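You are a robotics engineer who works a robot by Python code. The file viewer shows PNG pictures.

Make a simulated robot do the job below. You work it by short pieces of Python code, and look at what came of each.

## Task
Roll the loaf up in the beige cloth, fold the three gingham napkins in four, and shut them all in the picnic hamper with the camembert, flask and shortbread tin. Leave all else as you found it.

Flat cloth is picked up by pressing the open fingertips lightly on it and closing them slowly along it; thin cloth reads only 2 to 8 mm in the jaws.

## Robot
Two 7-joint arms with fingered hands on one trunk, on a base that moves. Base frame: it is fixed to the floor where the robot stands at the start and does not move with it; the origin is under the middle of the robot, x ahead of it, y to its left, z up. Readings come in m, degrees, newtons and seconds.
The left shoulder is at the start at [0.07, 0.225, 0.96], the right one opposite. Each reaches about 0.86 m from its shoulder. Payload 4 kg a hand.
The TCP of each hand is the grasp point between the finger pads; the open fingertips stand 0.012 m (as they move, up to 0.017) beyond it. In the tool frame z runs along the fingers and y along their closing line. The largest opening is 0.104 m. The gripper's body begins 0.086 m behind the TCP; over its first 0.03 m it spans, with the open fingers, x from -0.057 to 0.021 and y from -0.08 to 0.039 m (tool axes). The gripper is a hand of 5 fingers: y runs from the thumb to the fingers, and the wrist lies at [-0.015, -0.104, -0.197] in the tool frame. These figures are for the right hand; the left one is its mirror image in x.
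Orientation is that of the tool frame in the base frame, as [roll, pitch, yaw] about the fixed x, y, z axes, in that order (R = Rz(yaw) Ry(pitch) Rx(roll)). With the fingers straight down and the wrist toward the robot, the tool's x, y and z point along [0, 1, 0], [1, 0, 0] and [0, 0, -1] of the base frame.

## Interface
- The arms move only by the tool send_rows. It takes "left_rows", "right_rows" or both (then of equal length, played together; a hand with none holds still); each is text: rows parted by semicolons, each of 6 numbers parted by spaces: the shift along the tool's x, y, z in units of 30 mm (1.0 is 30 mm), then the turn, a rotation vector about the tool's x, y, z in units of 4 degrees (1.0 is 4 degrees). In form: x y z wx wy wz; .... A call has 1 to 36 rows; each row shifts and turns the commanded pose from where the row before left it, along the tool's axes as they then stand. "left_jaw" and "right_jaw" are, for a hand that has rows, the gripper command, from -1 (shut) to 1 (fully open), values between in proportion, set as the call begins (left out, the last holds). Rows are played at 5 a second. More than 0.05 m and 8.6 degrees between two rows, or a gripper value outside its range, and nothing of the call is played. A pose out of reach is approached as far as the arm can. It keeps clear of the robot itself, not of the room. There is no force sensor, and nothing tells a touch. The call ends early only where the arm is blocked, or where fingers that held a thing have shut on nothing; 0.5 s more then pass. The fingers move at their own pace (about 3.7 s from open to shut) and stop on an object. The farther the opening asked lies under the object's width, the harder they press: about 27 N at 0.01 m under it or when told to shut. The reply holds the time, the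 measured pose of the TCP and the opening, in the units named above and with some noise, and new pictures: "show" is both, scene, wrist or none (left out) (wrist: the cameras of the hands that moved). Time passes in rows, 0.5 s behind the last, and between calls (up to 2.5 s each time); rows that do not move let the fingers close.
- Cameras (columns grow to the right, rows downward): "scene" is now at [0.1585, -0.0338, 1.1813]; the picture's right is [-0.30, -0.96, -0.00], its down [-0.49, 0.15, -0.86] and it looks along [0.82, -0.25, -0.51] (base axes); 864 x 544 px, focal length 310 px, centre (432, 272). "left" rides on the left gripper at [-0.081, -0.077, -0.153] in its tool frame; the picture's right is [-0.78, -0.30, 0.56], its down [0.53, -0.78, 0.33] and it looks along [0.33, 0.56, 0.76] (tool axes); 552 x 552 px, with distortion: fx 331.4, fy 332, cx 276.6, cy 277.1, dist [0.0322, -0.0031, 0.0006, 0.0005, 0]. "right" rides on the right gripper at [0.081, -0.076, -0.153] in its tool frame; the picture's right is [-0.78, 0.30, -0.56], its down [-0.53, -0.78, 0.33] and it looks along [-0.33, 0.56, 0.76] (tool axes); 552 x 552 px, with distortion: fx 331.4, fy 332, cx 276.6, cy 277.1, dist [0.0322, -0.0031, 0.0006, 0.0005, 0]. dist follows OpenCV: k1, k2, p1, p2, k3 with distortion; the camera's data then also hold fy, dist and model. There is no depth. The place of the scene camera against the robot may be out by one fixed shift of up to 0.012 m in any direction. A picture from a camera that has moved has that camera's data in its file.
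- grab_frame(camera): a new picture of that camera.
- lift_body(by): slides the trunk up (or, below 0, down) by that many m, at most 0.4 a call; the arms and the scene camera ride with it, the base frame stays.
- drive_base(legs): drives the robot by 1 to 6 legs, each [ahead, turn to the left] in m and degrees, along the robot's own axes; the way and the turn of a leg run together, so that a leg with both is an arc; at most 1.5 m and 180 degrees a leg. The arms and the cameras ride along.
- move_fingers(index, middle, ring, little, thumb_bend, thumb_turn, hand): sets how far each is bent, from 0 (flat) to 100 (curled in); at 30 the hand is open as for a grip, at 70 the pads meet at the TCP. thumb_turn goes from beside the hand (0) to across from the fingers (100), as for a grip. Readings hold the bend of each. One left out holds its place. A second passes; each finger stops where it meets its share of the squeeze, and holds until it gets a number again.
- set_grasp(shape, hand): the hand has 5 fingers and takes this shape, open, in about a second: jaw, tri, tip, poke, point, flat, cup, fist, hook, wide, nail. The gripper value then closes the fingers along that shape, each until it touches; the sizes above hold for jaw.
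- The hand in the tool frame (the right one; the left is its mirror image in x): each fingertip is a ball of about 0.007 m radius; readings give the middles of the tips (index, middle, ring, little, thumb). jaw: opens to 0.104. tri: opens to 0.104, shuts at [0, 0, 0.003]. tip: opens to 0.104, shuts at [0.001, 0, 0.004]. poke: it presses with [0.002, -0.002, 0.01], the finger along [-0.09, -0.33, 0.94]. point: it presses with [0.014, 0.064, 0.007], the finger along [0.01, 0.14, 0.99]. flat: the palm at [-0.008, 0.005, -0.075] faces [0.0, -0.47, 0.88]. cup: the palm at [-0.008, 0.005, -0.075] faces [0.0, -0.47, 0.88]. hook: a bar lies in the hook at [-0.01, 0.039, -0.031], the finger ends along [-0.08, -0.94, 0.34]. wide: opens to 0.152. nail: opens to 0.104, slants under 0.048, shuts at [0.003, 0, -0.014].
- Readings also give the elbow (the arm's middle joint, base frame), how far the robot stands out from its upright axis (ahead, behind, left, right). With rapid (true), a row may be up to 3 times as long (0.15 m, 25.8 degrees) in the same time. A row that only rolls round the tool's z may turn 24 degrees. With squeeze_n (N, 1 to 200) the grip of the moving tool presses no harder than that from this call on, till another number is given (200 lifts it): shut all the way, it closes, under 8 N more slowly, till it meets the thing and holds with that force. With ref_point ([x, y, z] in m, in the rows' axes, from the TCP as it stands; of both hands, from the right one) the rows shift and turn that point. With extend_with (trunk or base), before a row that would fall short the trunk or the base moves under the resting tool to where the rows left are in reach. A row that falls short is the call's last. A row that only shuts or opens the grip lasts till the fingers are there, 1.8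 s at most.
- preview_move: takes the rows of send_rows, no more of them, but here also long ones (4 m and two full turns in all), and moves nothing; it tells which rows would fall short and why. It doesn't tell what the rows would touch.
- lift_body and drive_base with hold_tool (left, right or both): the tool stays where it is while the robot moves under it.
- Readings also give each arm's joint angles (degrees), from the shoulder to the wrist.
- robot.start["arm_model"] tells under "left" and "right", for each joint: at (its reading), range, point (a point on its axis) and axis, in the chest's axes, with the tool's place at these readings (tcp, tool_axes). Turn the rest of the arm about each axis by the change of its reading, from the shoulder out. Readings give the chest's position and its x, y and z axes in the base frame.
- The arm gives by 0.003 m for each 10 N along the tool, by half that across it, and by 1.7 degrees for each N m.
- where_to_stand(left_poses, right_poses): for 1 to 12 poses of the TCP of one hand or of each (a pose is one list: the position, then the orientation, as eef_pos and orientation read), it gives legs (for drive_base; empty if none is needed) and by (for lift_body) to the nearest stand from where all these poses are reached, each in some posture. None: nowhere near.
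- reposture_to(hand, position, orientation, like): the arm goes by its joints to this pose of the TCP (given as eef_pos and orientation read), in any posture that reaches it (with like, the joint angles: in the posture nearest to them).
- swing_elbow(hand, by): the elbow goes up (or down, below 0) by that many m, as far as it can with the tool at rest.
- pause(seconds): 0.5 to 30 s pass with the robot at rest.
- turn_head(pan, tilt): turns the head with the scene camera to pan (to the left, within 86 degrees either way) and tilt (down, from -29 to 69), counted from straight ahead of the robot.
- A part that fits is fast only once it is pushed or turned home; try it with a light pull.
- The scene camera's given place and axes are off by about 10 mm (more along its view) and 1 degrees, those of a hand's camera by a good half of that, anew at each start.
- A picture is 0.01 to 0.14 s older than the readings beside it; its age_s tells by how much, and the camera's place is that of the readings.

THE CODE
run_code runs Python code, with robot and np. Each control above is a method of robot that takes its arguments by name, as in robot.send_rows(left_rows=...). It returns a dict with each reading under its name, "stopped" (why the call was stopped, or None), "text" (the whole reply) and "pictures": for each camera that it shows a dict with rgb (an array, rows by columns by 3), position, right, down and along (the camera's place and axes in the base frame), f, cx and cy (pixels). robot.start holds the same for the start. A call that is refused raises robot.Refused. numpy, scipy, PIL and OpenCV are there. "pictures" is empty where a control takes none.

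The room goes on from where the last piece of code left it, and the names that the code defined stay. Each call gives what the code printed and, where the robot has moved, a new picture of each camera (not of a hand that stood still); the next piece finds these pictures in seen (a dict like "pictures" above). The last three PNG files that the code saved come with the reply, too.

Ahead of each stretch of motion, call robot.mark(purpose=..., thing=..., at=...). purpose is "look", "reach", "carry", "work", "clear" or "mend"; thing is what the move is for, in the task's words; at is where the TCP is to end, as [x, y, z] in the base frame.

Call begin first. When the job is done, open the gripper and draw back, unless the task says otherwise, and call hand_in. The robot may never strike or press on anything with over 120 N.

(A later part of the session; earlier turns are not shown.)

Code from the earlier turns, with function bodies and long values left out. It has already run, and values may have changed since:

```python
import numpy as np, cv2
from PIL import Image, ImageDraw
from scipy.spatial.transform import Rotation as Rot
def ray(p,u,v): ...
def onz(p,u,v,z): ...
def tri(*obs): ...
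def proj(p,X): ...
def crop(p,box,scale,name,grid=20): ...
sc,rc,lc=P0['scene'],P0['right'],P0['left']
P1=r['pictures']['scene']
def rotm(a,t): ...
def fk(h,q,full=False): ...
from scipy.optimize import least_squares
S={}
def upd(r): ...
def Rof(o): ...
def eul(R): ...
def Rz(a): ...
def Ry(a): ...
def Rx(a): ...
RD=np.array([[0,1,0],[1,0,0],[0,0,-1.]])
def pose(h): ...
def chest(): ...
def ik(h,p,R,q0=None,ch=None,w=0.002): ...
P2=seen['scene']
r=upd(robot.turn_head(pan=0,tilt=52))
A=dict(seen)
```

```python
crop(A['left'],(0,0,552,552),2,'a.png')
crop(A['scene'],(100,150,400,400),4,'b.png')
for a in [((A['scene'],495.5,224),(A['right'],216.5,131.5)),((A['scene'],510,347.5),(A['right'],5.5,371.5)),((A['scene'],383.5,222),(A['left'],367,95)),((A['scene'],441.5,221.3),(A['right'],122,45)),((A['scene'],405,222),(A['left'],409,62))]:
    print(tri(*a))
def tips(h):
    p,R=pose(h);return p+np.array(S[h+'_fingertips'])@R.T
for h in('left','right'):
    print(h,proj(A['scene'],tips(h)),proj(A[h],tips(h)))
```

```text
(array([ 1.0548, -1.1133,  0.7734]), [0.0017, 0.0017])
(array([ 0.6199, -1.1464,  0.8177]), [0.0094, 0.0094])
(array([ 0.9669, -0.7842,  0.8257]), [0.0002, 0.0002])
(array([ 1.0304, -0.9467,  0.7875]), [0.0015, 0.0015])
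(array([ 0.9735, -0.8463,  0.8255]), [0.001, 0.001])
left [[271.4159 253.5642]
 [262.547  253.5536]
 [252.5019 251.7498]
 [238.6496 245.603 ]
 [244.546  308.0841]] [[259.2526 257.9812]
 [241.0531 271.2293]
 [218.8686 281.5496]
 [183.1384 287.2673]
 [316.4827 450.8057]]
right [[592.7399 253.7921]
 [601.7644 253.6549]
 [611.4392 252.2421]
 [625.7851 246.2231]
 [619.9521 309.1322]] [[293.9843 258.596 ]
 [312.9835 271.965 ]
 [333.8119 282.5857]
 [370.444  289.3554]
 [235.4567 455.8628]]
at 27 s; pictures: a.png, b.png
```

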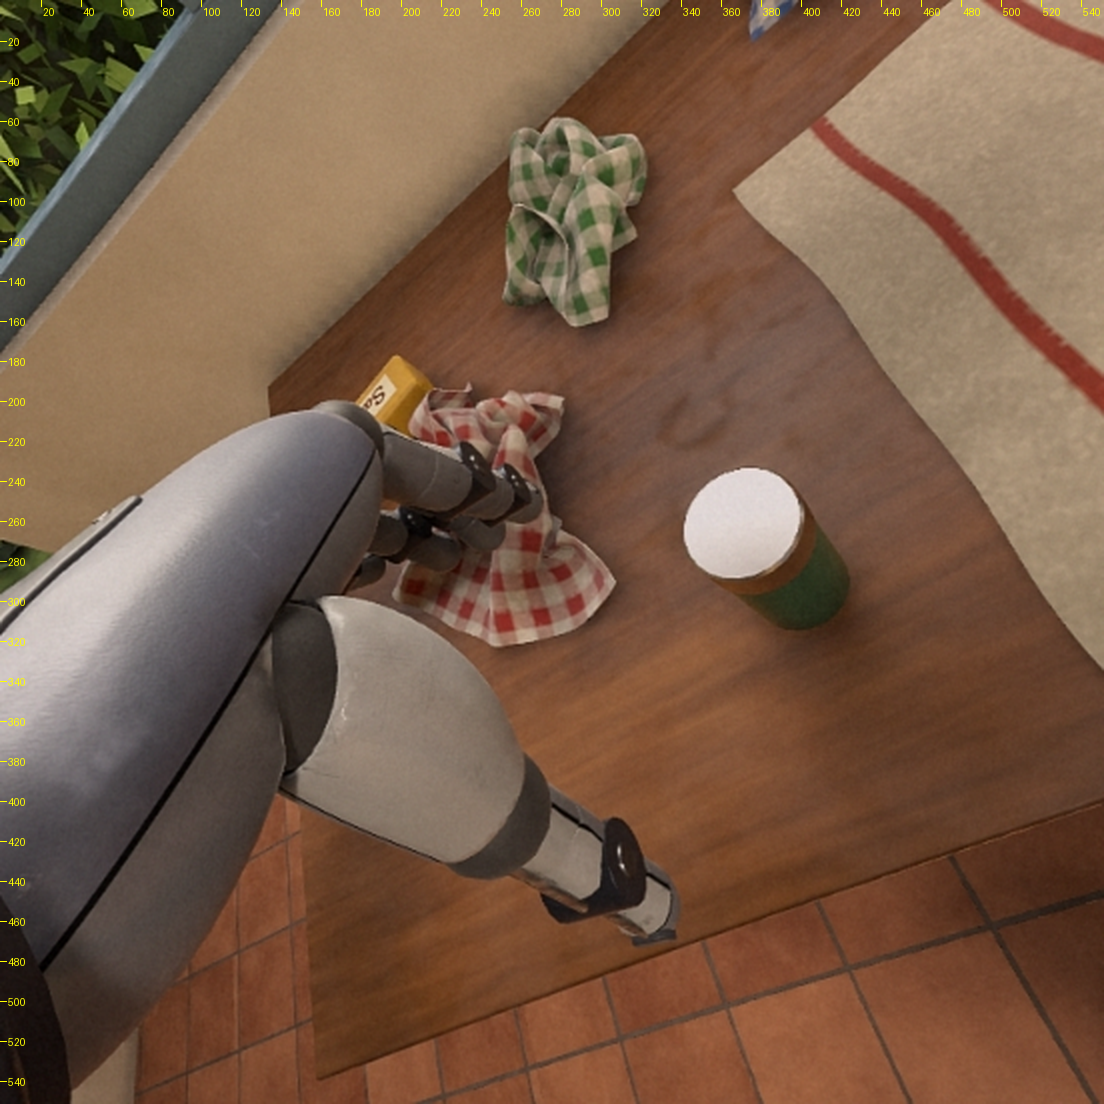

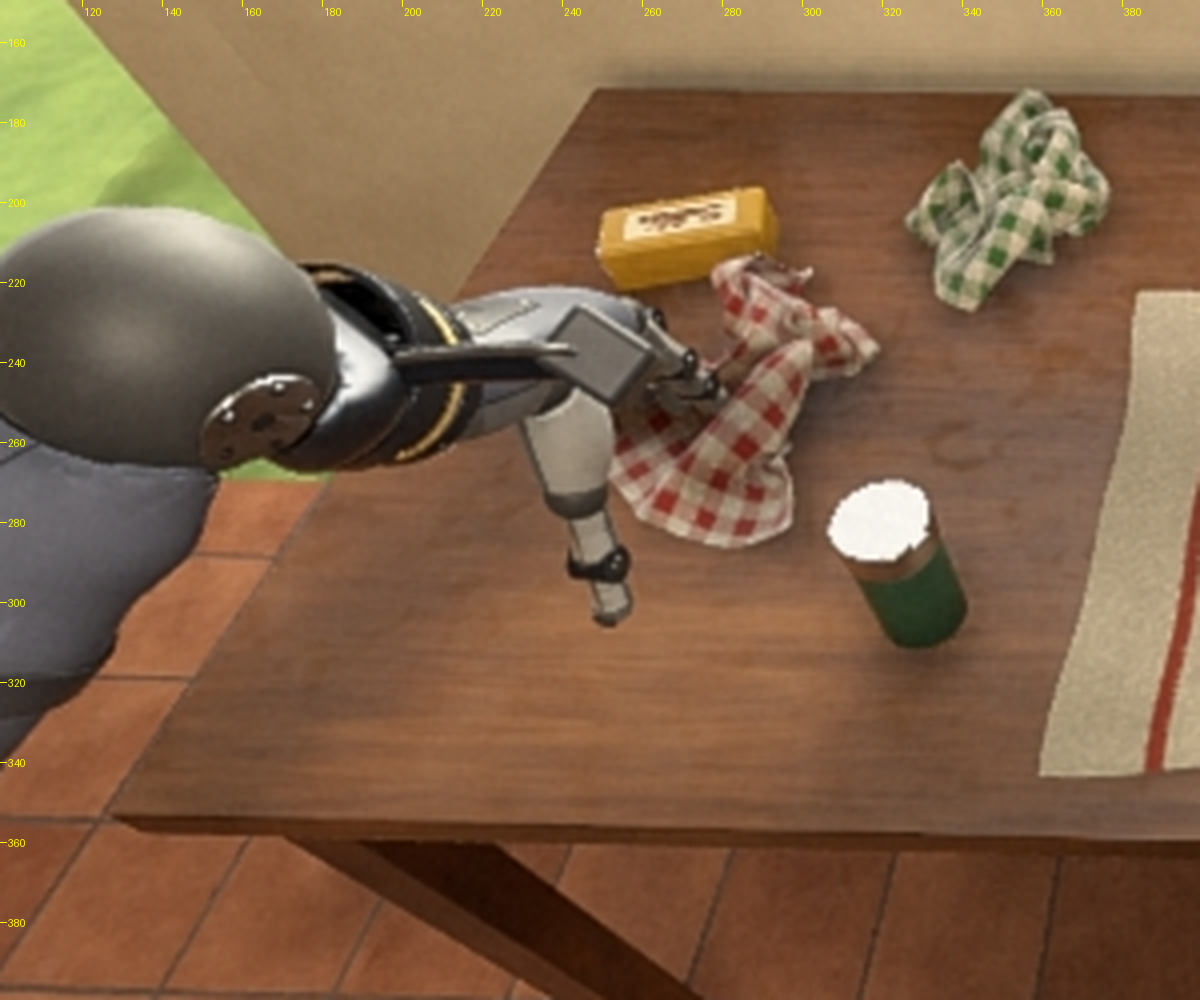

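```python
CAL={'scene':np.zeros(6),'left':np.zeros(6),'right':np.zeros(6)}
def corr(p,name,cal=None):
    c=(CAL if cal is None else cal)[name]
    M=np.stack([p['right'],p['down'],p['along']],1)
    U,_,Vt=np.linalg.svd(M);M=U@Vt
    q=dict(p);q['position']=np.array(p['position'])+M@c[:3]
    M2=M@Rot.from_rotvec(c[3:]).as_matrix()
    q['right'],q['down'],q['along']=M2.T
    return q
# points: kind 't' on table, 'f' free, 'g' floor, or fixed xyz
sA,rA,lA=(A['scene'],'scene'),(A['right'],'right'),(A['left'],'left')
s0,r0,l0,s1,s2=(sc,'scene'),(rc,'right'),(lc,'left'),(P1,'scene'),(P2,'scene')
OBS=[
('t',[(sA,495.5,224),(rA,216.5,131.5),(s2,318,215.5)],1),
('t',[(sA,510,347.5),(rA,5.5,371.5),(s2,399,226),(s0,758.5,242.7)],1),
('t',[(sA,383.5,222),(lA,366,94.5),(s2,269.5,256),(s0,564,214),(r0,431,207)],1),
('t',[(sA,478,223.5),(rA,187,106)],1),
('t',[(sA,441.5,221.3),(rA,122,45)],1),
('t',[(sA,405,222),(lA,407.5,59.5)],1),
('t',[(sA,359,343),(s0,679.5,266)],1),
('t',[(sA,127.5,353),(lA,158.5,538.5),(s0,512,333),(r0,158,235),(s2,290,420),(s1,237,324)],1.5),
('t',[(sA,248,171.3),(lA,133,192.5),(s0,398,214),(s2,58,355)],1),
('f',[(sA,503.5,182.5),(rA,280,87),(s2,289.5,202.5)],1),
('f',[(sA,319,279.5),(lA,371,260.5),(s2,320.5,261.3)],1),
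('f',[(sA,647,321.5),(rA,316,454)],1),
('f',[(sA,655.5,317),(rA,333.5,450.5)],1),
('f',[(sA,682.5,317.5),(rA,368.5,471)],1),
('f',[(sA,551,153),(rA,375,94),(s2,294.5,172.5)],1.5),
('f',[(sA,715,154.5),(rA,530,261),(s2,342.5,144)],1.5),
('t',[(sA,566,261),(rA,276,268),(s2,361,202)],2),
(tips('left')[4],[(sA,252,301)],1.2),(tips('right')[4],[(sA,610,298.5)],1.2),
(tips('left')[0],[(sA,278,248)],2),(tips('right')[0],[(sA,583.5,246)],2),
(tips('left')[0],[(lA,261,253)],4),(tips('right')[0],[(rA,301,257)],4),
(tips('left')[4],[(lA,326,455)],5),(tips('right')[4],[(rA,243,461)],5),
]
def bundle(OBS,z0=0.8,verbose=True):
    x0=[np.r_[CAL['scene'],CAL['left'],CAL['right'],z0]];idx=[];n=19
    for kind,ob,w in OBS:
        if isinstance(kind,str):
            if kind=='t': X=onz(corr(*ob[0][0]),ob[0][1],ob[0][2],z0)[:2]
            else: X=tri(*[(corr(*c),u,v) for c,u,v in ob])[0]
            idx.append((n,n+len(X)));n+=len(X);x0.append(X)
        else: idx.append(None)
    x0=np.concatenate(x0)
    pr=np.r_[[.01,.01,.02],[.0175]*3,[.005]*3,[.01]*3,[.005]*3,[.01]*3]
    def f(x,det=False):
        cal={'scene':x[:6],'left':x[6:12],'right':x[12:18]};res=[x[:18]/pr];cc={}
        for (kind,ob,w),ii in zip(OBS,idx):
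            X=kind if ii is None else (np.r_[x[ii[0]:ii[1]],x[18]] if kind=='t' else x[ii[0]:ii[1]])
            rr=[]
            for c,u,v in ob:
                if id(c[0]) not in cc: cc[id(c[0])]=corr(c[0],c[1],cal)
                rr.append((proj(cc[id(c[0])],X)[0]-[u,v]))
            res.append(np.concatenate(rr)/w)
            if det: print(np.round(X,4),np.round(np.concatenate(rr),1))
        return np.concatenate(res)
    s=least_squares(f,x0,loss='soft_l1',x_scale=0.01)
    if verbose: f(s.x,True)
    cov=np.linalg.inv(s.jac.T@s.jac)
    print('z',s.x[18],'+-',np.sqrt(cov[18,18]))
    return {'scene':s.x[:6],'left':s.x[6:12],'right':s.x[12:18]},s.x[18]
cal,ZT=bundle(OBS);print(cal)
```

```text
[ 1.0181 -1.1171  0.7977] [-0.3 -0.  -0.   0.3 -0.6 -0.1]
[ 0.616  -1.1491  0.7977] [-0.2 -0.1  0.1 -0.2  0.4  0.2  0.6 -0. ]
[ 0.9862 -0.7766  0.7977] [ 0.4  0.2  0.3  0.   0.3  0.6 -0.7  0.1 -0.1 -0.4]
[ 1.0141 -1.0639  0.7977] [-0.3 -0.   0.1  0.1]
[ 1.0119 -0.9541  0.7977] [ 0.5 -0.2 -0.1 -0.1]
[ 0.995  -0.8422  0.7977] [ 0.3 -0.  -0.1  0.1]
[ 0.5852 -0.8084  0.7977] [ 0.3  0.2 -0.4  0.5]
[ 0.4976 -0.2957  0.7977] [-0.6  0.8  0.3  0.5  1.5 -0.2 -0.4 -0.3 -1.3 -4.6 -1.3 -0.5]
[ 1.1904 -0.2256  0.7977] [-0.6  0.4  0.2 -0.2 -0.9 -1.5  0.3 -0.3]
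[ 1.1848 -1.1389  0.8289] [-0.3  0.4  0.2  0.  -0.1 -0.3]
[ 0.6826 -0.7089  0.8953] [ 0.7  0.2 -0.3  0.1  0.1 -0.3]
[ 0.6918 -1.4425  0.8448] [ 0.2 -0.1 -0.1 -0. ]
[ 0.707  -1.4658  0.8431] [ 0.1 -0.1 -0.1 -0. ]
[ 0.7121 -1.5243  0.8431] [-0.1  0.1  0.1 -0. ]
[ 1.2255 -1.269   0.9234] [-0.4 -0.8 -0.1  0.3  0.4 -0.1]
[ 1.2739 -1.769   0.9212] [-0.3 -0.2  0.1  0.3 -0.1  0.2]
[ 0.8922 -1.3103  0.7977] [-0.1 -0.1  0.1 -0.3  1.3  0.1]
[ 0.5425 -0.6793  1.0179] [ 0.5 -0.1]
[ 0.6181 -1.2732  1.0174] [0.  0.2]
[ 0.6592 -0.6691  1.0166] [-1.1  1.6]
[ 0.7344 -1.2526  1.0168] [1.2 1. ]
[ 0.6592 -0.6691  1.0166] [ 0.4 -1.4]
[ 0.7344 -1.2526  1.0168] [-0.2  1.4]
[ 0.5425 -0.6793  1.0179] [-1.9 -2.4]
[ 0.6181 -1.2732  1.0174] [0.6 0.5]
z 0.7977414448703091 +- 0.0018903326703275138
{'scene': array([ 0.0028,  0.0122, -0.0249,  0.0008, -0.0012,  0.009 ]), 'left': array([-0.0029,  0.0001,  0.0081, -0.0168,  0.0048,  0.0054]), 'right': array([-0.0034, -0.0001,  0.0044,  0.0003, -0.0036,  0.0027])}
at 27 s; pictures: none, as the robot has not moved
```

```python
CAL.update(cal)
def C_(pics): return {k:corr(p,k) for k,p in pics.items()}
a=C_(A)
e1=onz(a['scene'],127.5,353,ZT);e2=onz(a['scene'],790,370,ZT);e3=onz(a['scene'],540,362,ZT)
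b1=onz(a['scene'],248,171.3,ZT);b2=onz(a['scene'],538,174.7,ZT)
print(e1,e2,e3,b1,b2,np.degrees(np.arctan2(e2[0]-e1[0],e1[1]-e2[1])),np.degrees(np.arctan2(b2[0]-b1[0],b1[1]-b2[1])),np.degrees(np.arctan2(b1[1]-e1[1],b1[0]-e1[0])))
TH=6.0
RT_=Rz(TH); OT=np.array([0.4976,-0.2957,0])+RT_@np.array([0,-0.8,0])
# table frame: u from front edge inward, v to the left (0 about the table's middle), w above the top
def W(u,v=None,w=None):
    if v is None: u,v,w=u
    return OT+RT_@np.array([u,v,0])+np.array([0,0,ZT+w])
def T(X):
    X=np.array(X,float);return (X-OT)@RT_-np.array([0,0,ZT])
def topview(p,box,res=0.001,w=0.0,name=None,grid=0.05,marks=()):
    u0,u1,v0,v1=box
    us=np.arange(u1,u0,-res);vs=np.arange(v1,v0,-res)
    U,V=np.meshgrid(us,vs,indexing='ij')
    X=OT+np.stack([U.ravel(),V.ravel(),0*U.ravel()],1)@RT_.T+[0,0,ZT+w]
    px=proj(p,X).astype(np.float32)
    dep=(X-p['position'])@p['along']; rad=np.linalg.norm(X-p['position'],axis=1)
    px[dep<0.45*rad]=-10
    px=px.reshape(U.shape+(2,))
    im=cv2.remap(p['rgb'],px[...,0],px[...,1],cv2.INTER_CUBIC)
    if name is None: return im
    I=Image.fromarray(im);d=ImageDraw.Draw(I,'RGBA')
    for u in np.arange(np.ceil(u0/grid)*grid,u1,grid):
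        y=(u1-u)/res;d.line([0,y,I.width,y],fill=(0,255,255,60));d.text((2,y-10),'%.2f'%u,fill=(255,255,0))
    for v in np.arange(np.ceil(v0/grid)*grid,v1,grid):
        x=(v1-v)/res;d.line([x,0,x,I.height],fill=(0,255,255,60));d.text((x+2,2),'%.2f'%v,fill=(255,255,0))
    for m in marks:
        x=(v1-m[1])/res;y=(u1-m[0])/res;d.ellipse([x-3,y-3,x+3,y+3],outline=(255,0,255))
    I.save(name);return im
topview(a['scene'],(-0.1,0.8,-0.9,0.9),0.00125,name='a.png',grid=0.1)
print('robot',T([*S['robot x, y, heading'][:2],ZT]))
for n,X in dict(cFR=[1.0181,-1.1171,ZT],cNR=[0.616,-1.1491,ZT],cFL=[0.9862,-0.7766,ZT],cNL=[0.5852,-0.8084,ZT],cam=[1.1848,-1.1389,0.8289],flask=[0.6826,-0.7089,0.8953],lidL=[1.2255,-1.269,0.9234],lidR=[1.2739,-1.769,0.9212],hamFL=[0.8922,-1.3103,ZT]).items(): print(n,T(X))
print('loaf ends',T(onz(a['scene'],592,323,ZT+.024)),T(onz(a['scene'],702,326,ZT+.024)),T(onz(a['scene'],650,312.5,ZT+.03)),T(onz(a['scene'],650,337,ZT+.018)))
print('base front',onz(a['scene'],435,459,0.2),onz(a['scene'],435,459,0.3))
```

```text
[ 0.4995 -0.2957  0.7977] [ 0.6356 -1.7425  0.7977] [ 0.5895 -1.2135  0.7977] [ 1.1929 -0.2265  0.7977] [ 1.2909 -1.2686  0.7977] 5.374076613262851 5.3709123609663445 5.697965530244572
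robot [-0.389   0.1054 -0.    ]
cFR [ 0.4318 -0.0713 -0.    ]
cNR [ 0.0285 -0.0611 -0.    ]
cFL [ 0.4357  0.2707 -0.    ]
cNL [ 0.0335  0.281  -0.    ]
cam [ 0.5953 -0.1104  0.0312]
flask [0.1408 0.3697 0.0976]
lidL [ 0.6222 -0.2441  0.1257]
lidR [ 0.618  -0.7464  0.1235]
hamFL [ 0.2864 -0.2503 -0.    ]
loaf ends [ 0.0803 -0.251   0.024 ] [ 0.0763 -0.4974  0.024 ] [ 0.1065 -0.3899  0.03  ] [ 0.0501 -0.3733  0.018 ]
base front [ 0.4522 -0.9989  0.2   ] [ 0.4401 -1.0002  0.3   ]
at 27 s; pictures: a.png
```

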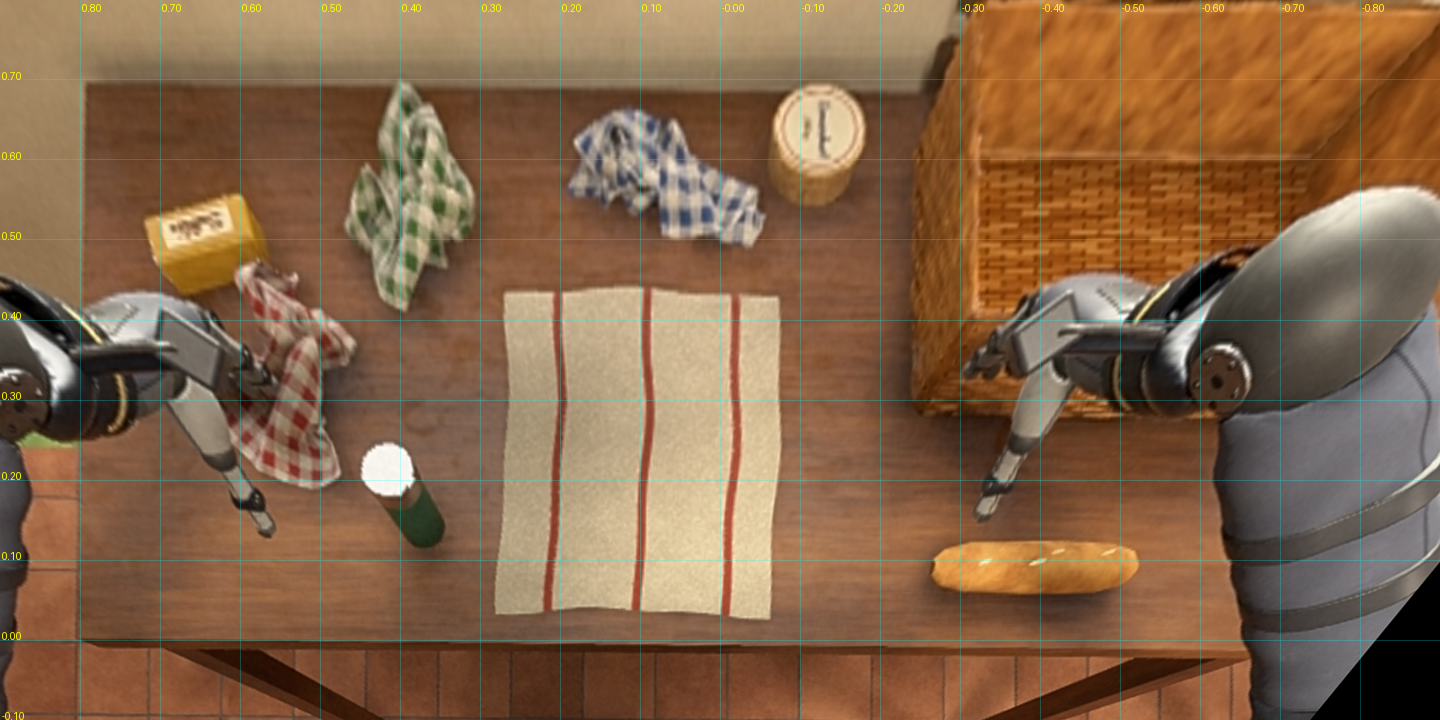

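```python
TH=5.4; RT_=Rz(TH); OT=np.array([0.4985,-0.2957,0])+RT_@np.array([0,-0.8,0])
from scipy.spatial.transform import Slerp
from scipy.ndimage import gaussian_filter1d
CMD={}
def sync(hs=('left','right')):
    for h in hs: CMD[h]=pose(h)
sync()
def O(yaw=0,pitch=0,roll=0):
    # tool orientation in the table frame: yaw of the thumb->fingers line from +u, pitch>0: fingers point forward, roll about that line
    return RT_@Rz(yaw)@Ry(-pitch)@Rx(roll)@RD
def J(op): return float(np.clip(op/0.052-1,-1,1))
def dense(start,wps,step,astep,rnd):
    P=[start[0]]+[np.array(w[0],float) for w in wps];Rs=[start[1]]+[w[1] for w in wps]
    st=[w[2] if len(w)>2 else step for w in wps]
    ts=[0]
    for i in range(len(wps)):
        ang=np.degrees(Rot.from_matrix(Rs[i].T@Rs[i+1]).magnitude())
        ts.append(ts[-1]+max(np.linalg.norm(P[i+1]-P[i])/st[i],ang/astep,1e-3))
    return np.array(ts),np.array(P),Slerp(ts,Rot.from_matrix(np.array(Rs)))
def sample(dn,n,rnd=0.7):
    ts,P,sl=dn;K=10;pad=int(np.ceil(rnd*1.5))
    m=max(n-pad,1)
    tt=np.clip((np.arange(n*K+1)/K-(n-m)/2)/m,0,1)*ts[-1]
    X=np.stack([np.interp(tt,ts,P[:,k]) for k in range(3)],1)
    Q=sl(np.clip(tt,0,ts[-1])).as_quat()
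    for i in range(1,len(Q)):
        if Q[i]@Q[i-1]<0: Q[i]*=-1
    if rnd>0:
        X=gaussian_filter1d(X,rnd*K*0.6,axis=0,mode='nearest');Q=gaussian_filter1d(Q,rnd*K*0.6,axis=0,mode='nearest')
    out=[(X[i*K],Rot.from_quat(Q[i*K]).as_matrix()) for i in range(1,n+1)]
    out[-1]=(P[-1],sl(ts[-1]).as_matrix())
    return out
def torows(start,ps):
    p,R=start;rows=[]
    for q,Q in ps:
        d=np.round(R.T@(q-p)/0.03,4);w=np.round(np.degrees(Rot.from_matrix(R.T@Q).as_rotvec())/4,4)
        rows.append(' '.join('%.4f'%x for x in np.r_[d,w]))
        p=p+R@d*0.03;R=R@Rot.from_rotvec(np.radians(w*4)).as_matrix()
    return rows
def plan(L=None,R=None,step=0.035,astep=7,rnd=0.7):
    d={h:dense(CMD[h],w,step,astep,rnd) for h,w in(('left',L),('right',R)) if w}
    n=int(np.ceil(max(x[0][-1] for x in d.values())))+int(np.ceil(rnd*1.5))
    return {h:sample(x,n,rnd) for h,x in d.items()}
def preview(ps):
    kw={h+'_rows':';'.join(torows(CMD[h],p[:36])) for h,p in ps.items()}
    return robot.preview_move(**kw)['text']
def status():
    for h in('left','right'):
        p,R=pose(h)
        print(h,'T',T(p),'err',(p-CMD[h][0])@RT_,'ang %.1f'%np.degrees(Rot.from_matrix(R.T@CMD[h][1]).magnitude()),'open',S[h+'_opening'],'q',S[h+'_joint angles'])
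    print('t',S['time'],'chest',T(S['chest position']),'stopped',S['stopped'])
LOG=[]
def play(ps,jl=None,jr=None,sq=None,show=None,quiet=False,**kw0):
    n=len(next(iter(ps.values())));r=None
    for i in range(0,n,36):
        kw=dict(kw0)
        for h,p in ps.items():
            kw[h+'_rows']=';'.join(torows(CMD[h],p[i:i+36]))
        if i==0:
            if jl is not None: kw['left_jaw']=J(jl)
            if jr is not None: kw['right_jaw']=J(jr)
            if sq is not None: kw['squeeze_n']=sq
        if show and i+36>=n: kw['show']=show
        r=upd(robot.send_rows(**kw));LOG.append(r['text'])
        if r['stopped']:
            print('STOPPED',r['stopped']);sync(ps.keys());status();raise RuntimeError('stopped')
        for h,p in ps.items(): CMD[h]=p[i:i+36][-1]
    if not quiet: status()
    return r
def go(L=None,R=None,step=0.035,astep=7,rnd=0.7,**kw): return play(plan(L,R,step,astep,rnd),**kw)
def hold(hs,n,**kw): return play({h:[CMD[h]]*n for h in hs},**kw)
def mark(purpose,thing,at): robot.mark(purpose=purpose,thing=thing,at=[round(float(x),3) for x in at])
a=C_(A)
l1,l2=T(onz(a['scene'],592,323,ZT+.024)),T(onz(a['scene'],702,326,ZT+.024));print(l1,l2,T(onz(a['right'],226,408,ZT+.024)),T(onz(a['right'],385,489,ZT+.024)))
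lc_=(l1+l2)/2
mark('reach','loaf',W(lc_[0],lc_[1],0.027))
ps=plan(R=[(W(lc_[0],lc_[1]+0.004,0.095),O(0))]);print(preview(ps))
play(ps,jr=0.09)
```

```text
[ 0.0904 -0.2501  0.024 ] [ 0.0889 -0.4965  0.024 ] [ 0.0869 -0.2493  0.024 ] [ 0.0935 -0.4985  0.024 ]
every row is in reach
right fingertips at the last pose, as now bent (base frame): [[0.755, -1.44, 0.89], [0.757, -1.457, 0.889], [0.759, -1.474, 0.893], [0.758, -1.489, 0.912], [0.639, -1.457, 0.891]]
left T [0.0663 0.4167 0.2222] err [-0.0001  0.0002 -0.0001] ang 0.0 open 0.1038 q [16.5, 56.8, -11.4, 131.0, 44.4, -87.9, 39.2]
right T [ 0.0888 -0.3692  0.0948] err [-0.0009  0.     -0.0002] ang 0.3 open 0.0893 q [-18.3, 62.4, 11.0, 103.6, 55.7, -51.2, 11.4]
t 28.8 chest [-0.383   0.1012  0.4624] stopped None
at 29 s; pictures: scene, right
```

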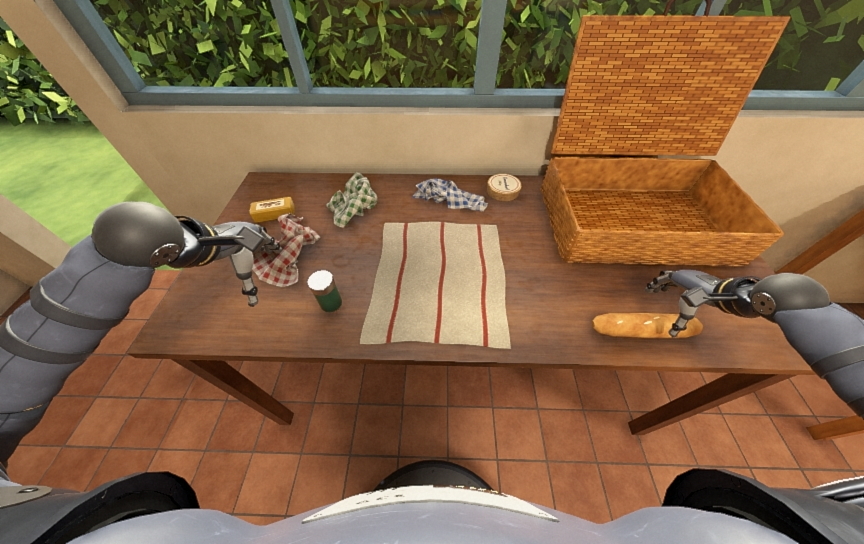

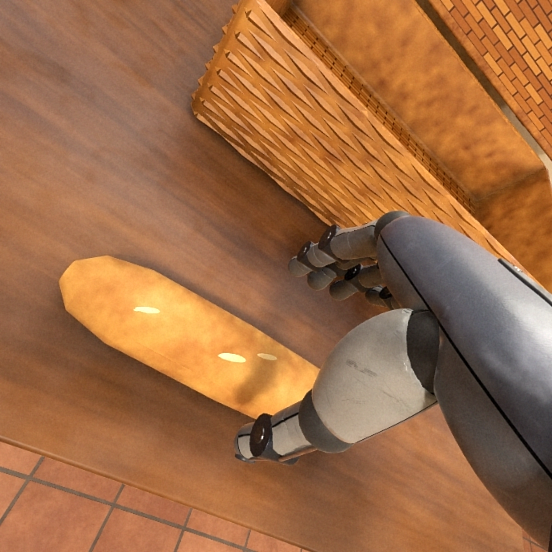

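```python
B=C_(seen);Braw=dict(seen)
for ob in [((B['right'],232,357.5),(a['right'],316,454),(a['scene'],647,321.5)),((B['right'],267,356.5),(a['right'],333.5,450.5),(a['scene'],655.5,317)),((B['right'],146.5,310),(a['scene'],619.5,321))]:
    X,e=tri(*ob);print(T(X),e)
topview(B['right'],(-0.02,0.2,-0.5,-0.2),0.0003,w=0.025,name='a.png',grid=0.02)
topview(a['scene'],(-0.02,0.5,-0.15,0.45),0.0006,w=0.002,name='b.png',grid=0.05)
print(S['right_fingertips'],S['right_bend'])
```

```text
[ 0.0859 -0.3633  0.0429] [0.0006, 0.0004, 0.001]
[ 0.0989 -0.3878  0.0417] [0.0006, 0.0005, 0.0008]
[ 0.0862 -0.3022  0.0428] [0.0003, 0.0003]
[[0.0064, 0.0524, 0.0046], [-0.0103, 0.052, 0.0037], [-0.0273, 0.0524, 0.0003], [-0.0432, 0.0528, -0.0169], [0.0001, -0.053, 0.0028]] [35.0, 35.0, 35.0, 36.0, 36.0, 98.0]
at 29 s; pictures: a.png, b.png
```

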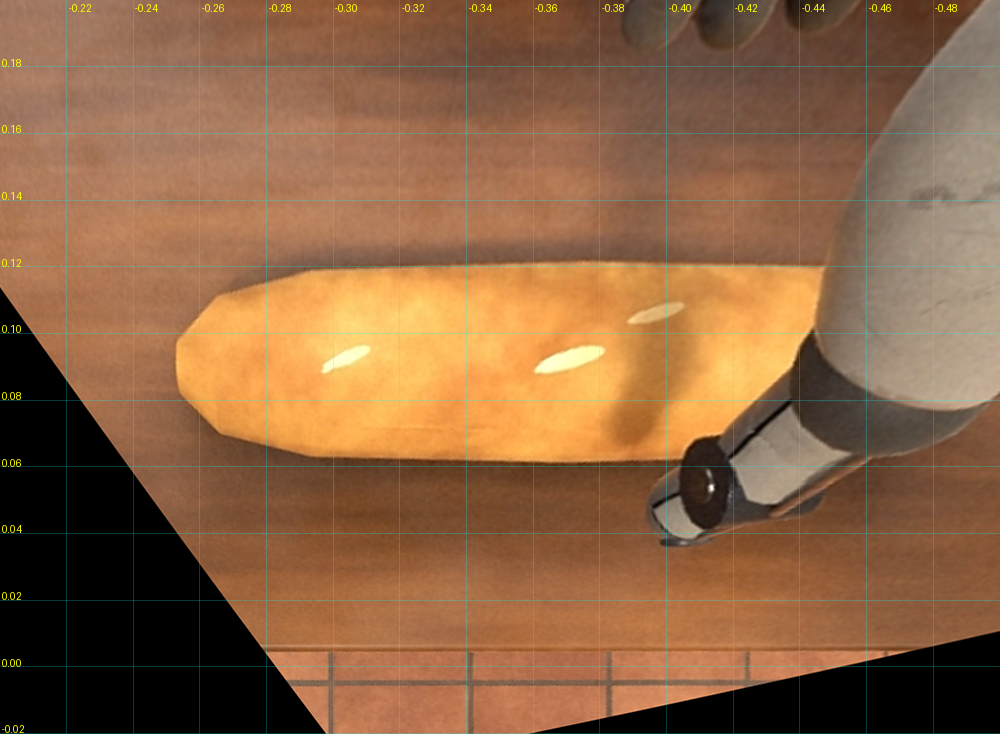

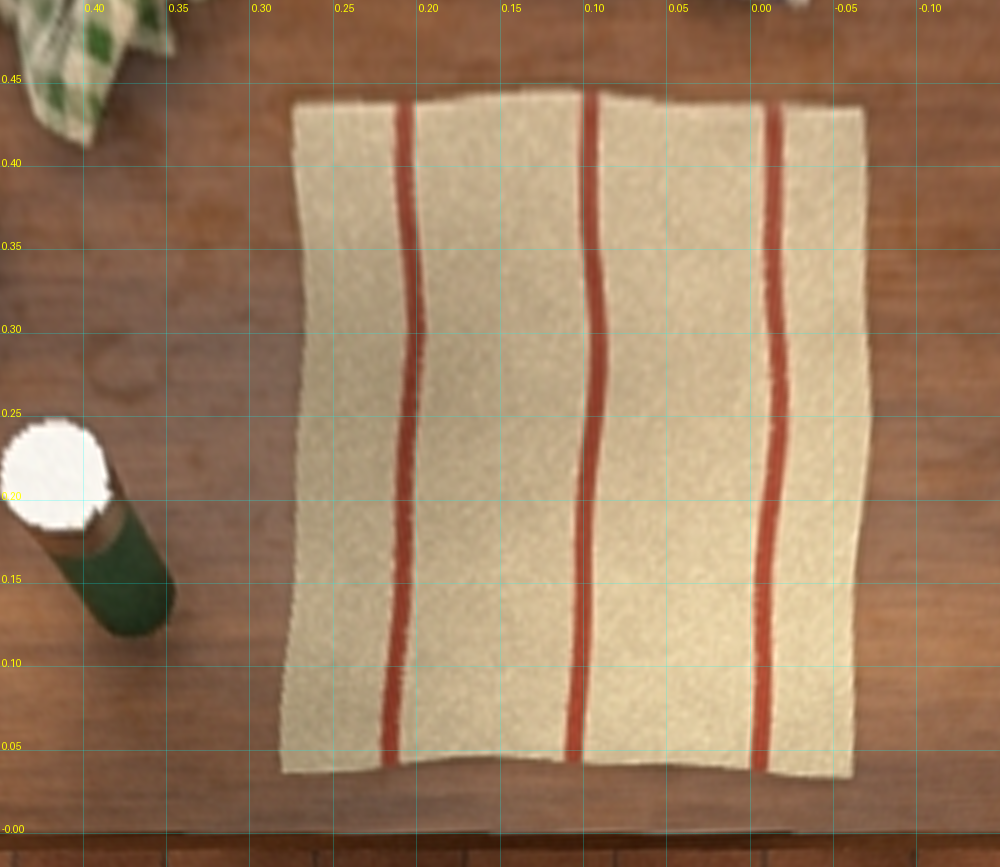

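```python
go(R=[(W(0.091,-0.369,0.027),O(0))],step=0.02)
hold(['right'],6,jr=0.035,sq=12)
print(S['right_fingertips'],S['right_bend'])
```

```text
left T [0.0664 0.4163 0.2222] err [-0.     -0.0001 -0.0001] ang 0.0 open 0.1038 q [16.5, 56.8, -11.4, 131.0, 44.4, -87.9, 39.2]
right T [ 0.0907 -0.3684  0.0268] err [-0.0003  0.0006 -0.0002] ang 0.2 open 0.0893 q [-13.4, 56.5, 2.1, 95.7, 51.4, -44.8, 7.6]
t 30.3 chest [-0.3828  0.1009  0.4624] stopped None
left T [0.0664 0.4163 0.2223] err [-0.     -0.0001  0.    ] ang 0.0 open 0.1038 q [16.5, 56.8, -11.4, 131.0, 44.4, -87.9, 39.2]
right T [ 0.0906 -0.3685  0.0268] err [-0.0004  0.0005 -0.0002] ang 0.2 open 0.0412 q [-13.5, 56.4, 2.2, 95.8, 51.4, -44.8, 7.6]
t 32.7 chest [-0.3829  0.1008  0.4623] stopped None
[[0.0053, 0.0271, 0.0043], [-0.0115, 0.0285, 0.0041], [-0.0266, 0.0271, -0.0001], [-0.0428, 0.0252, -0.0117], [0.0012, -0.0275, 0.002]] [55.0, 54.0, 55.0, 58.0, 53.0, 100.0]
at 33 s; pictures: scene, right
```

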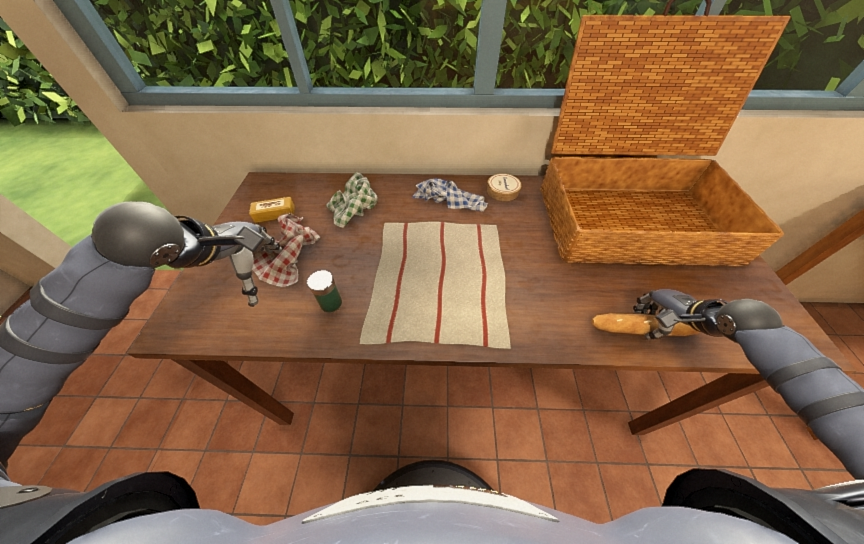

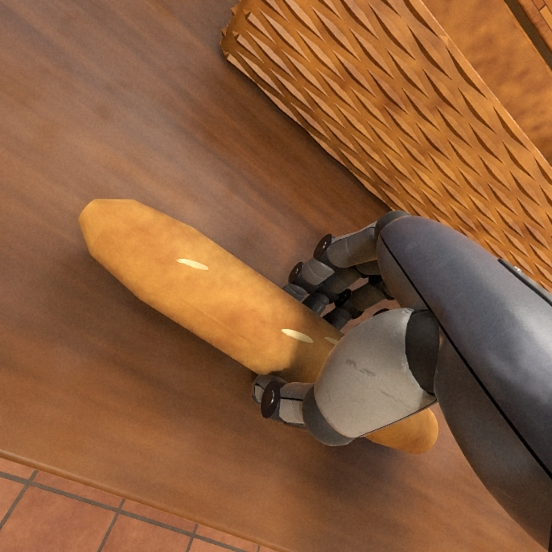

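```python
B2=C_(seen)
topview(B2['right'],(-0.02,0.2,-0.55,-0.2),0.0003,w=0.023,name='a.png',grid=0.02)
crop(B2['right'],(60,170,460,470),3,'b.png')
```

```text
at 33 s; pictures: a.png, b.png
```

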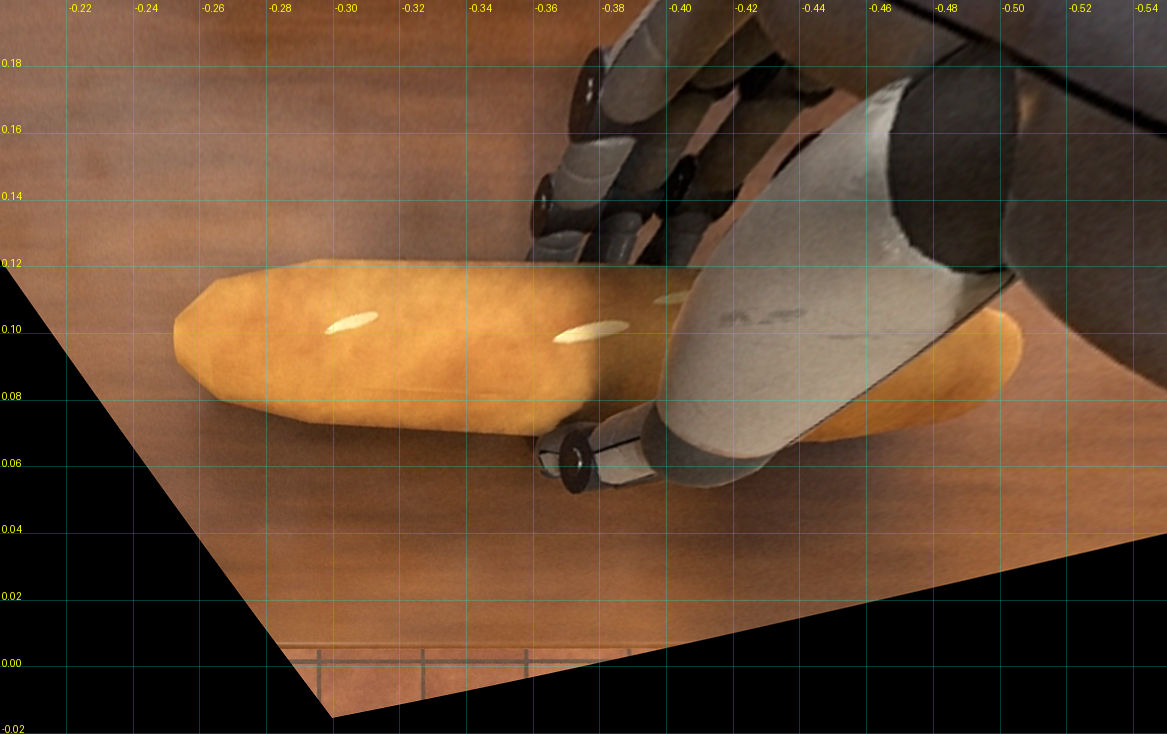

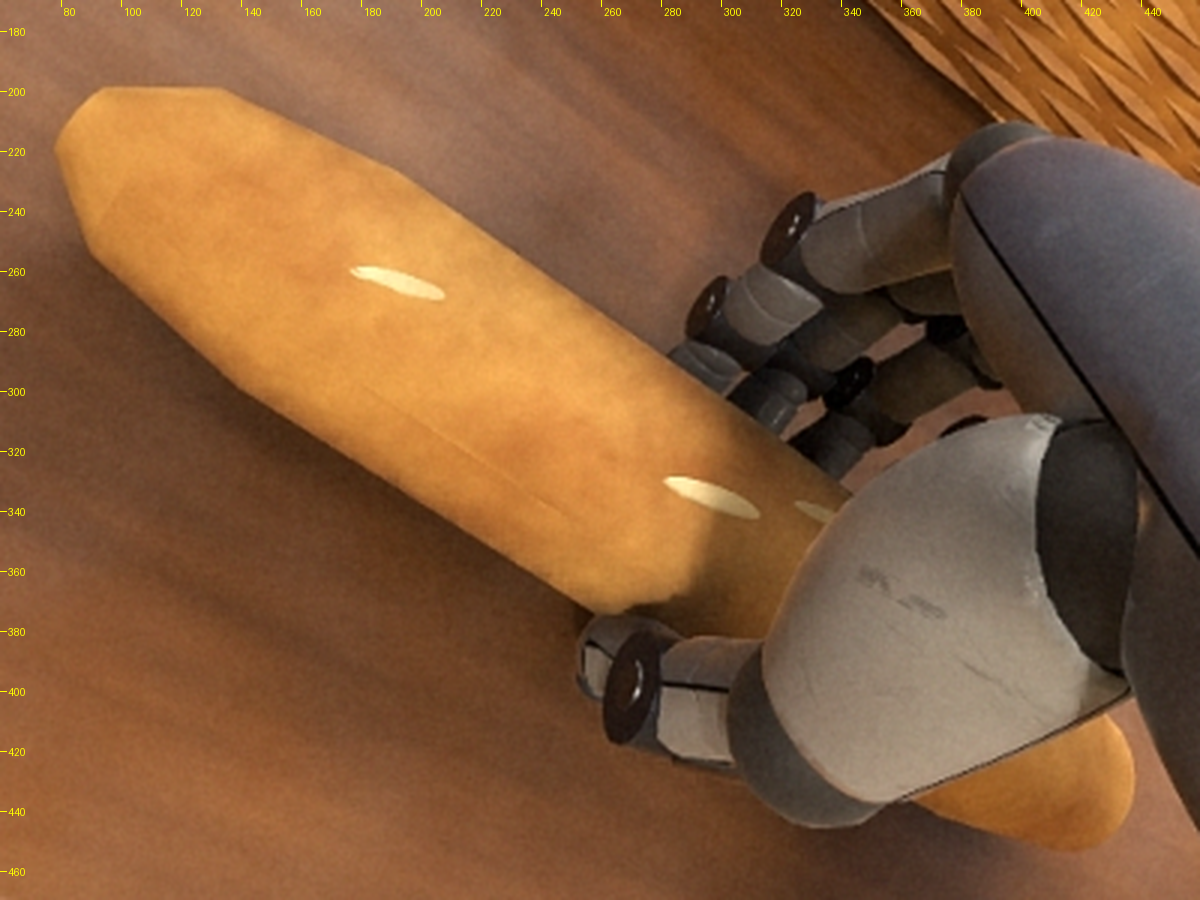

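```python
mark('carry','loaf',W(0.193,0.112,0.031))
go(R=[(W(0.091,-0.369,0.07),O(0),0.02),(W(0.12,-0.2,0.10),O(0)),(W(0.19,0.07,0.09),O(0)),(W(0.193,0.112,0.06),O(0),0.025)],sq=7)
```

```text
left T [0.0667 0.4164 0.2221] err [ 0.0003 -0.     -0.0002] ang 0.0 open 0.1038 q [16.5, 56.8, -11.4, 131.0, 44.3, -87.8, 39.2]
right T [0.1935 0.1127 0.0603] err [0.0005 0.0007 0.0003] ang 0.4 open 0.0386 q [32.9, 4.9, -46.4, 86.1, -0.1, -80.5, 48.0]
t 37.1 chest [-0.3826  0.101   0.4626] stopped None
at 37 s; pictures: scene, right
```

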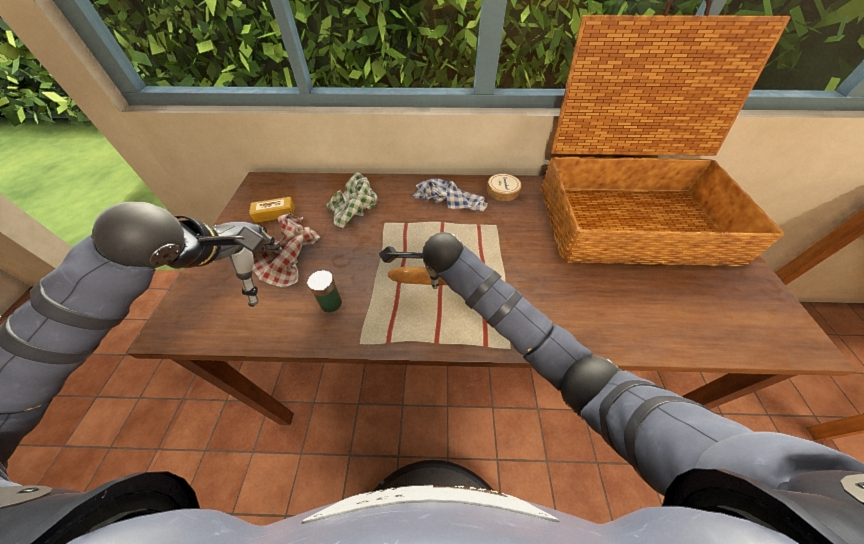

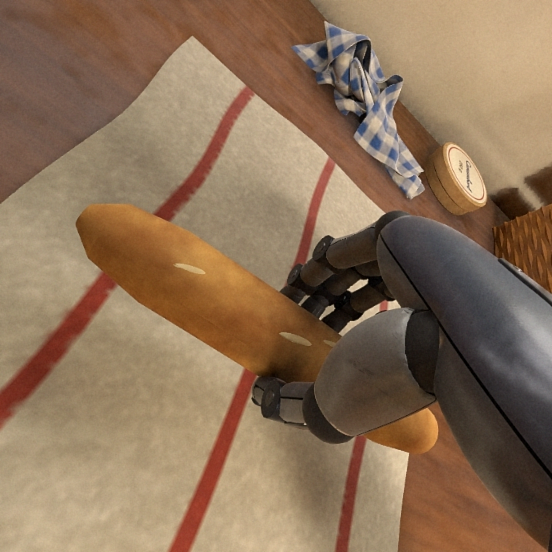

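```python
B3=C_(seen)
go(R=[(W(0.191,0.115,0.030),O(1))],step=0.012)
mark('clear','loaf',W(0.15,-0.03,0.10))
hold(['right'],4,jr=0.072,quiet=True)
go(R=[(W(0.191,0.113,0.085),O(0),0.025),(W(0.10,-0.03,0.10),O(10))])
```

```text
left T [0.0665 0.4165 0.2222] err [ 0.0001  0.0001 -0.0001] ang 0.0 open 0.1038 q [16.5, 56.8, -11.4, 131.0, 44.3, -87.8, 39.2]
right T [0.1914 0.1152 0.03  ] err [ 0.0004  0.0002 -0.    ] ang 0.4 open 0.0394 q [31.2, 4.6, -47.2, 82.4, -1.4, -75.8, 48.7]
t 38.7 chest [-0.3827  0.1011  0.4625] stopped None
left T [0.0663 0.4164 0.2223] err [-0.0001 -0.0001  0.    ] ang 0.1 open 0.1038 q [16.4, 56.8, -11.4, 131.0, 44.3, -87.8, 39.2]
right T [ 0.1    -0.0299  0.1001] err [0.     0.0001 0.0001] ang 0.1 open 0.0739 q [17.9, 31.7, -35.7, 120.7, 16.0, -82.8, 37.4]
t 42.8 chest [-0.383   0.1008  0.4628] stopped None
at 43 s; pictures: scene, right
```

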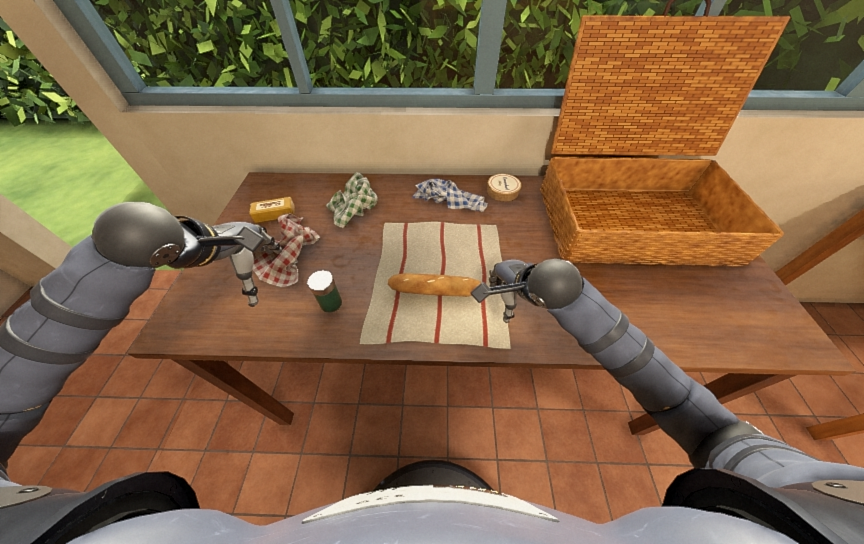

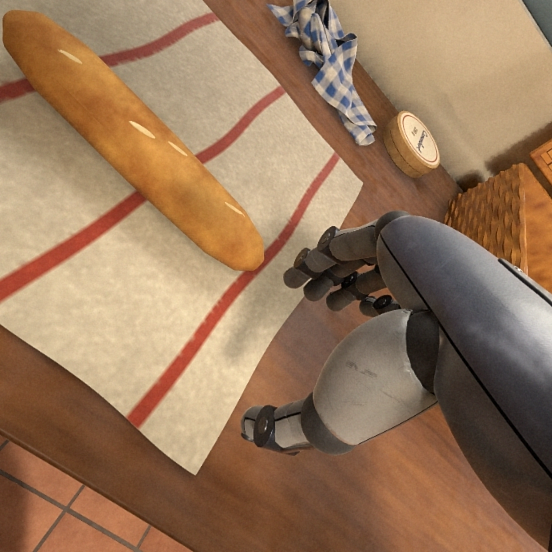

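```python
D0=dict(seen);D=C_(seen)
topview(D['scene'],(-0.02,0.5,-0.15,0.45),0.0006,w=0.02,name='a.png',grid=0.05)
topview(D['right'],(-0.02,0.5,-0.15,0.3),0.0005,w=0.0,name='b.png',grid=0.05)
crop(D['right'],(100,380,260,500),6,'c.png',grid=10)
print(T(tri((D['right'],195,474),(a['right'],5.5,371.5),(a['scene'],510,347.5))[0]),T(tri((D['right'],363,182),(a['right'],216.5,131.5),(a['scene'],495.5,224))[0]),T(tri((B3['right'],192,36),(a['left'],366,94.5),(a['scene'],383.5,222))[0]))
```

```text
[ 0.0364 -0.061   0.0011] [ 0.4351 -0.0668  0.0045] [ 0.4419  0.2752 -0.0002]
at 43 s; pictures: a.png, b.png, c.png
```

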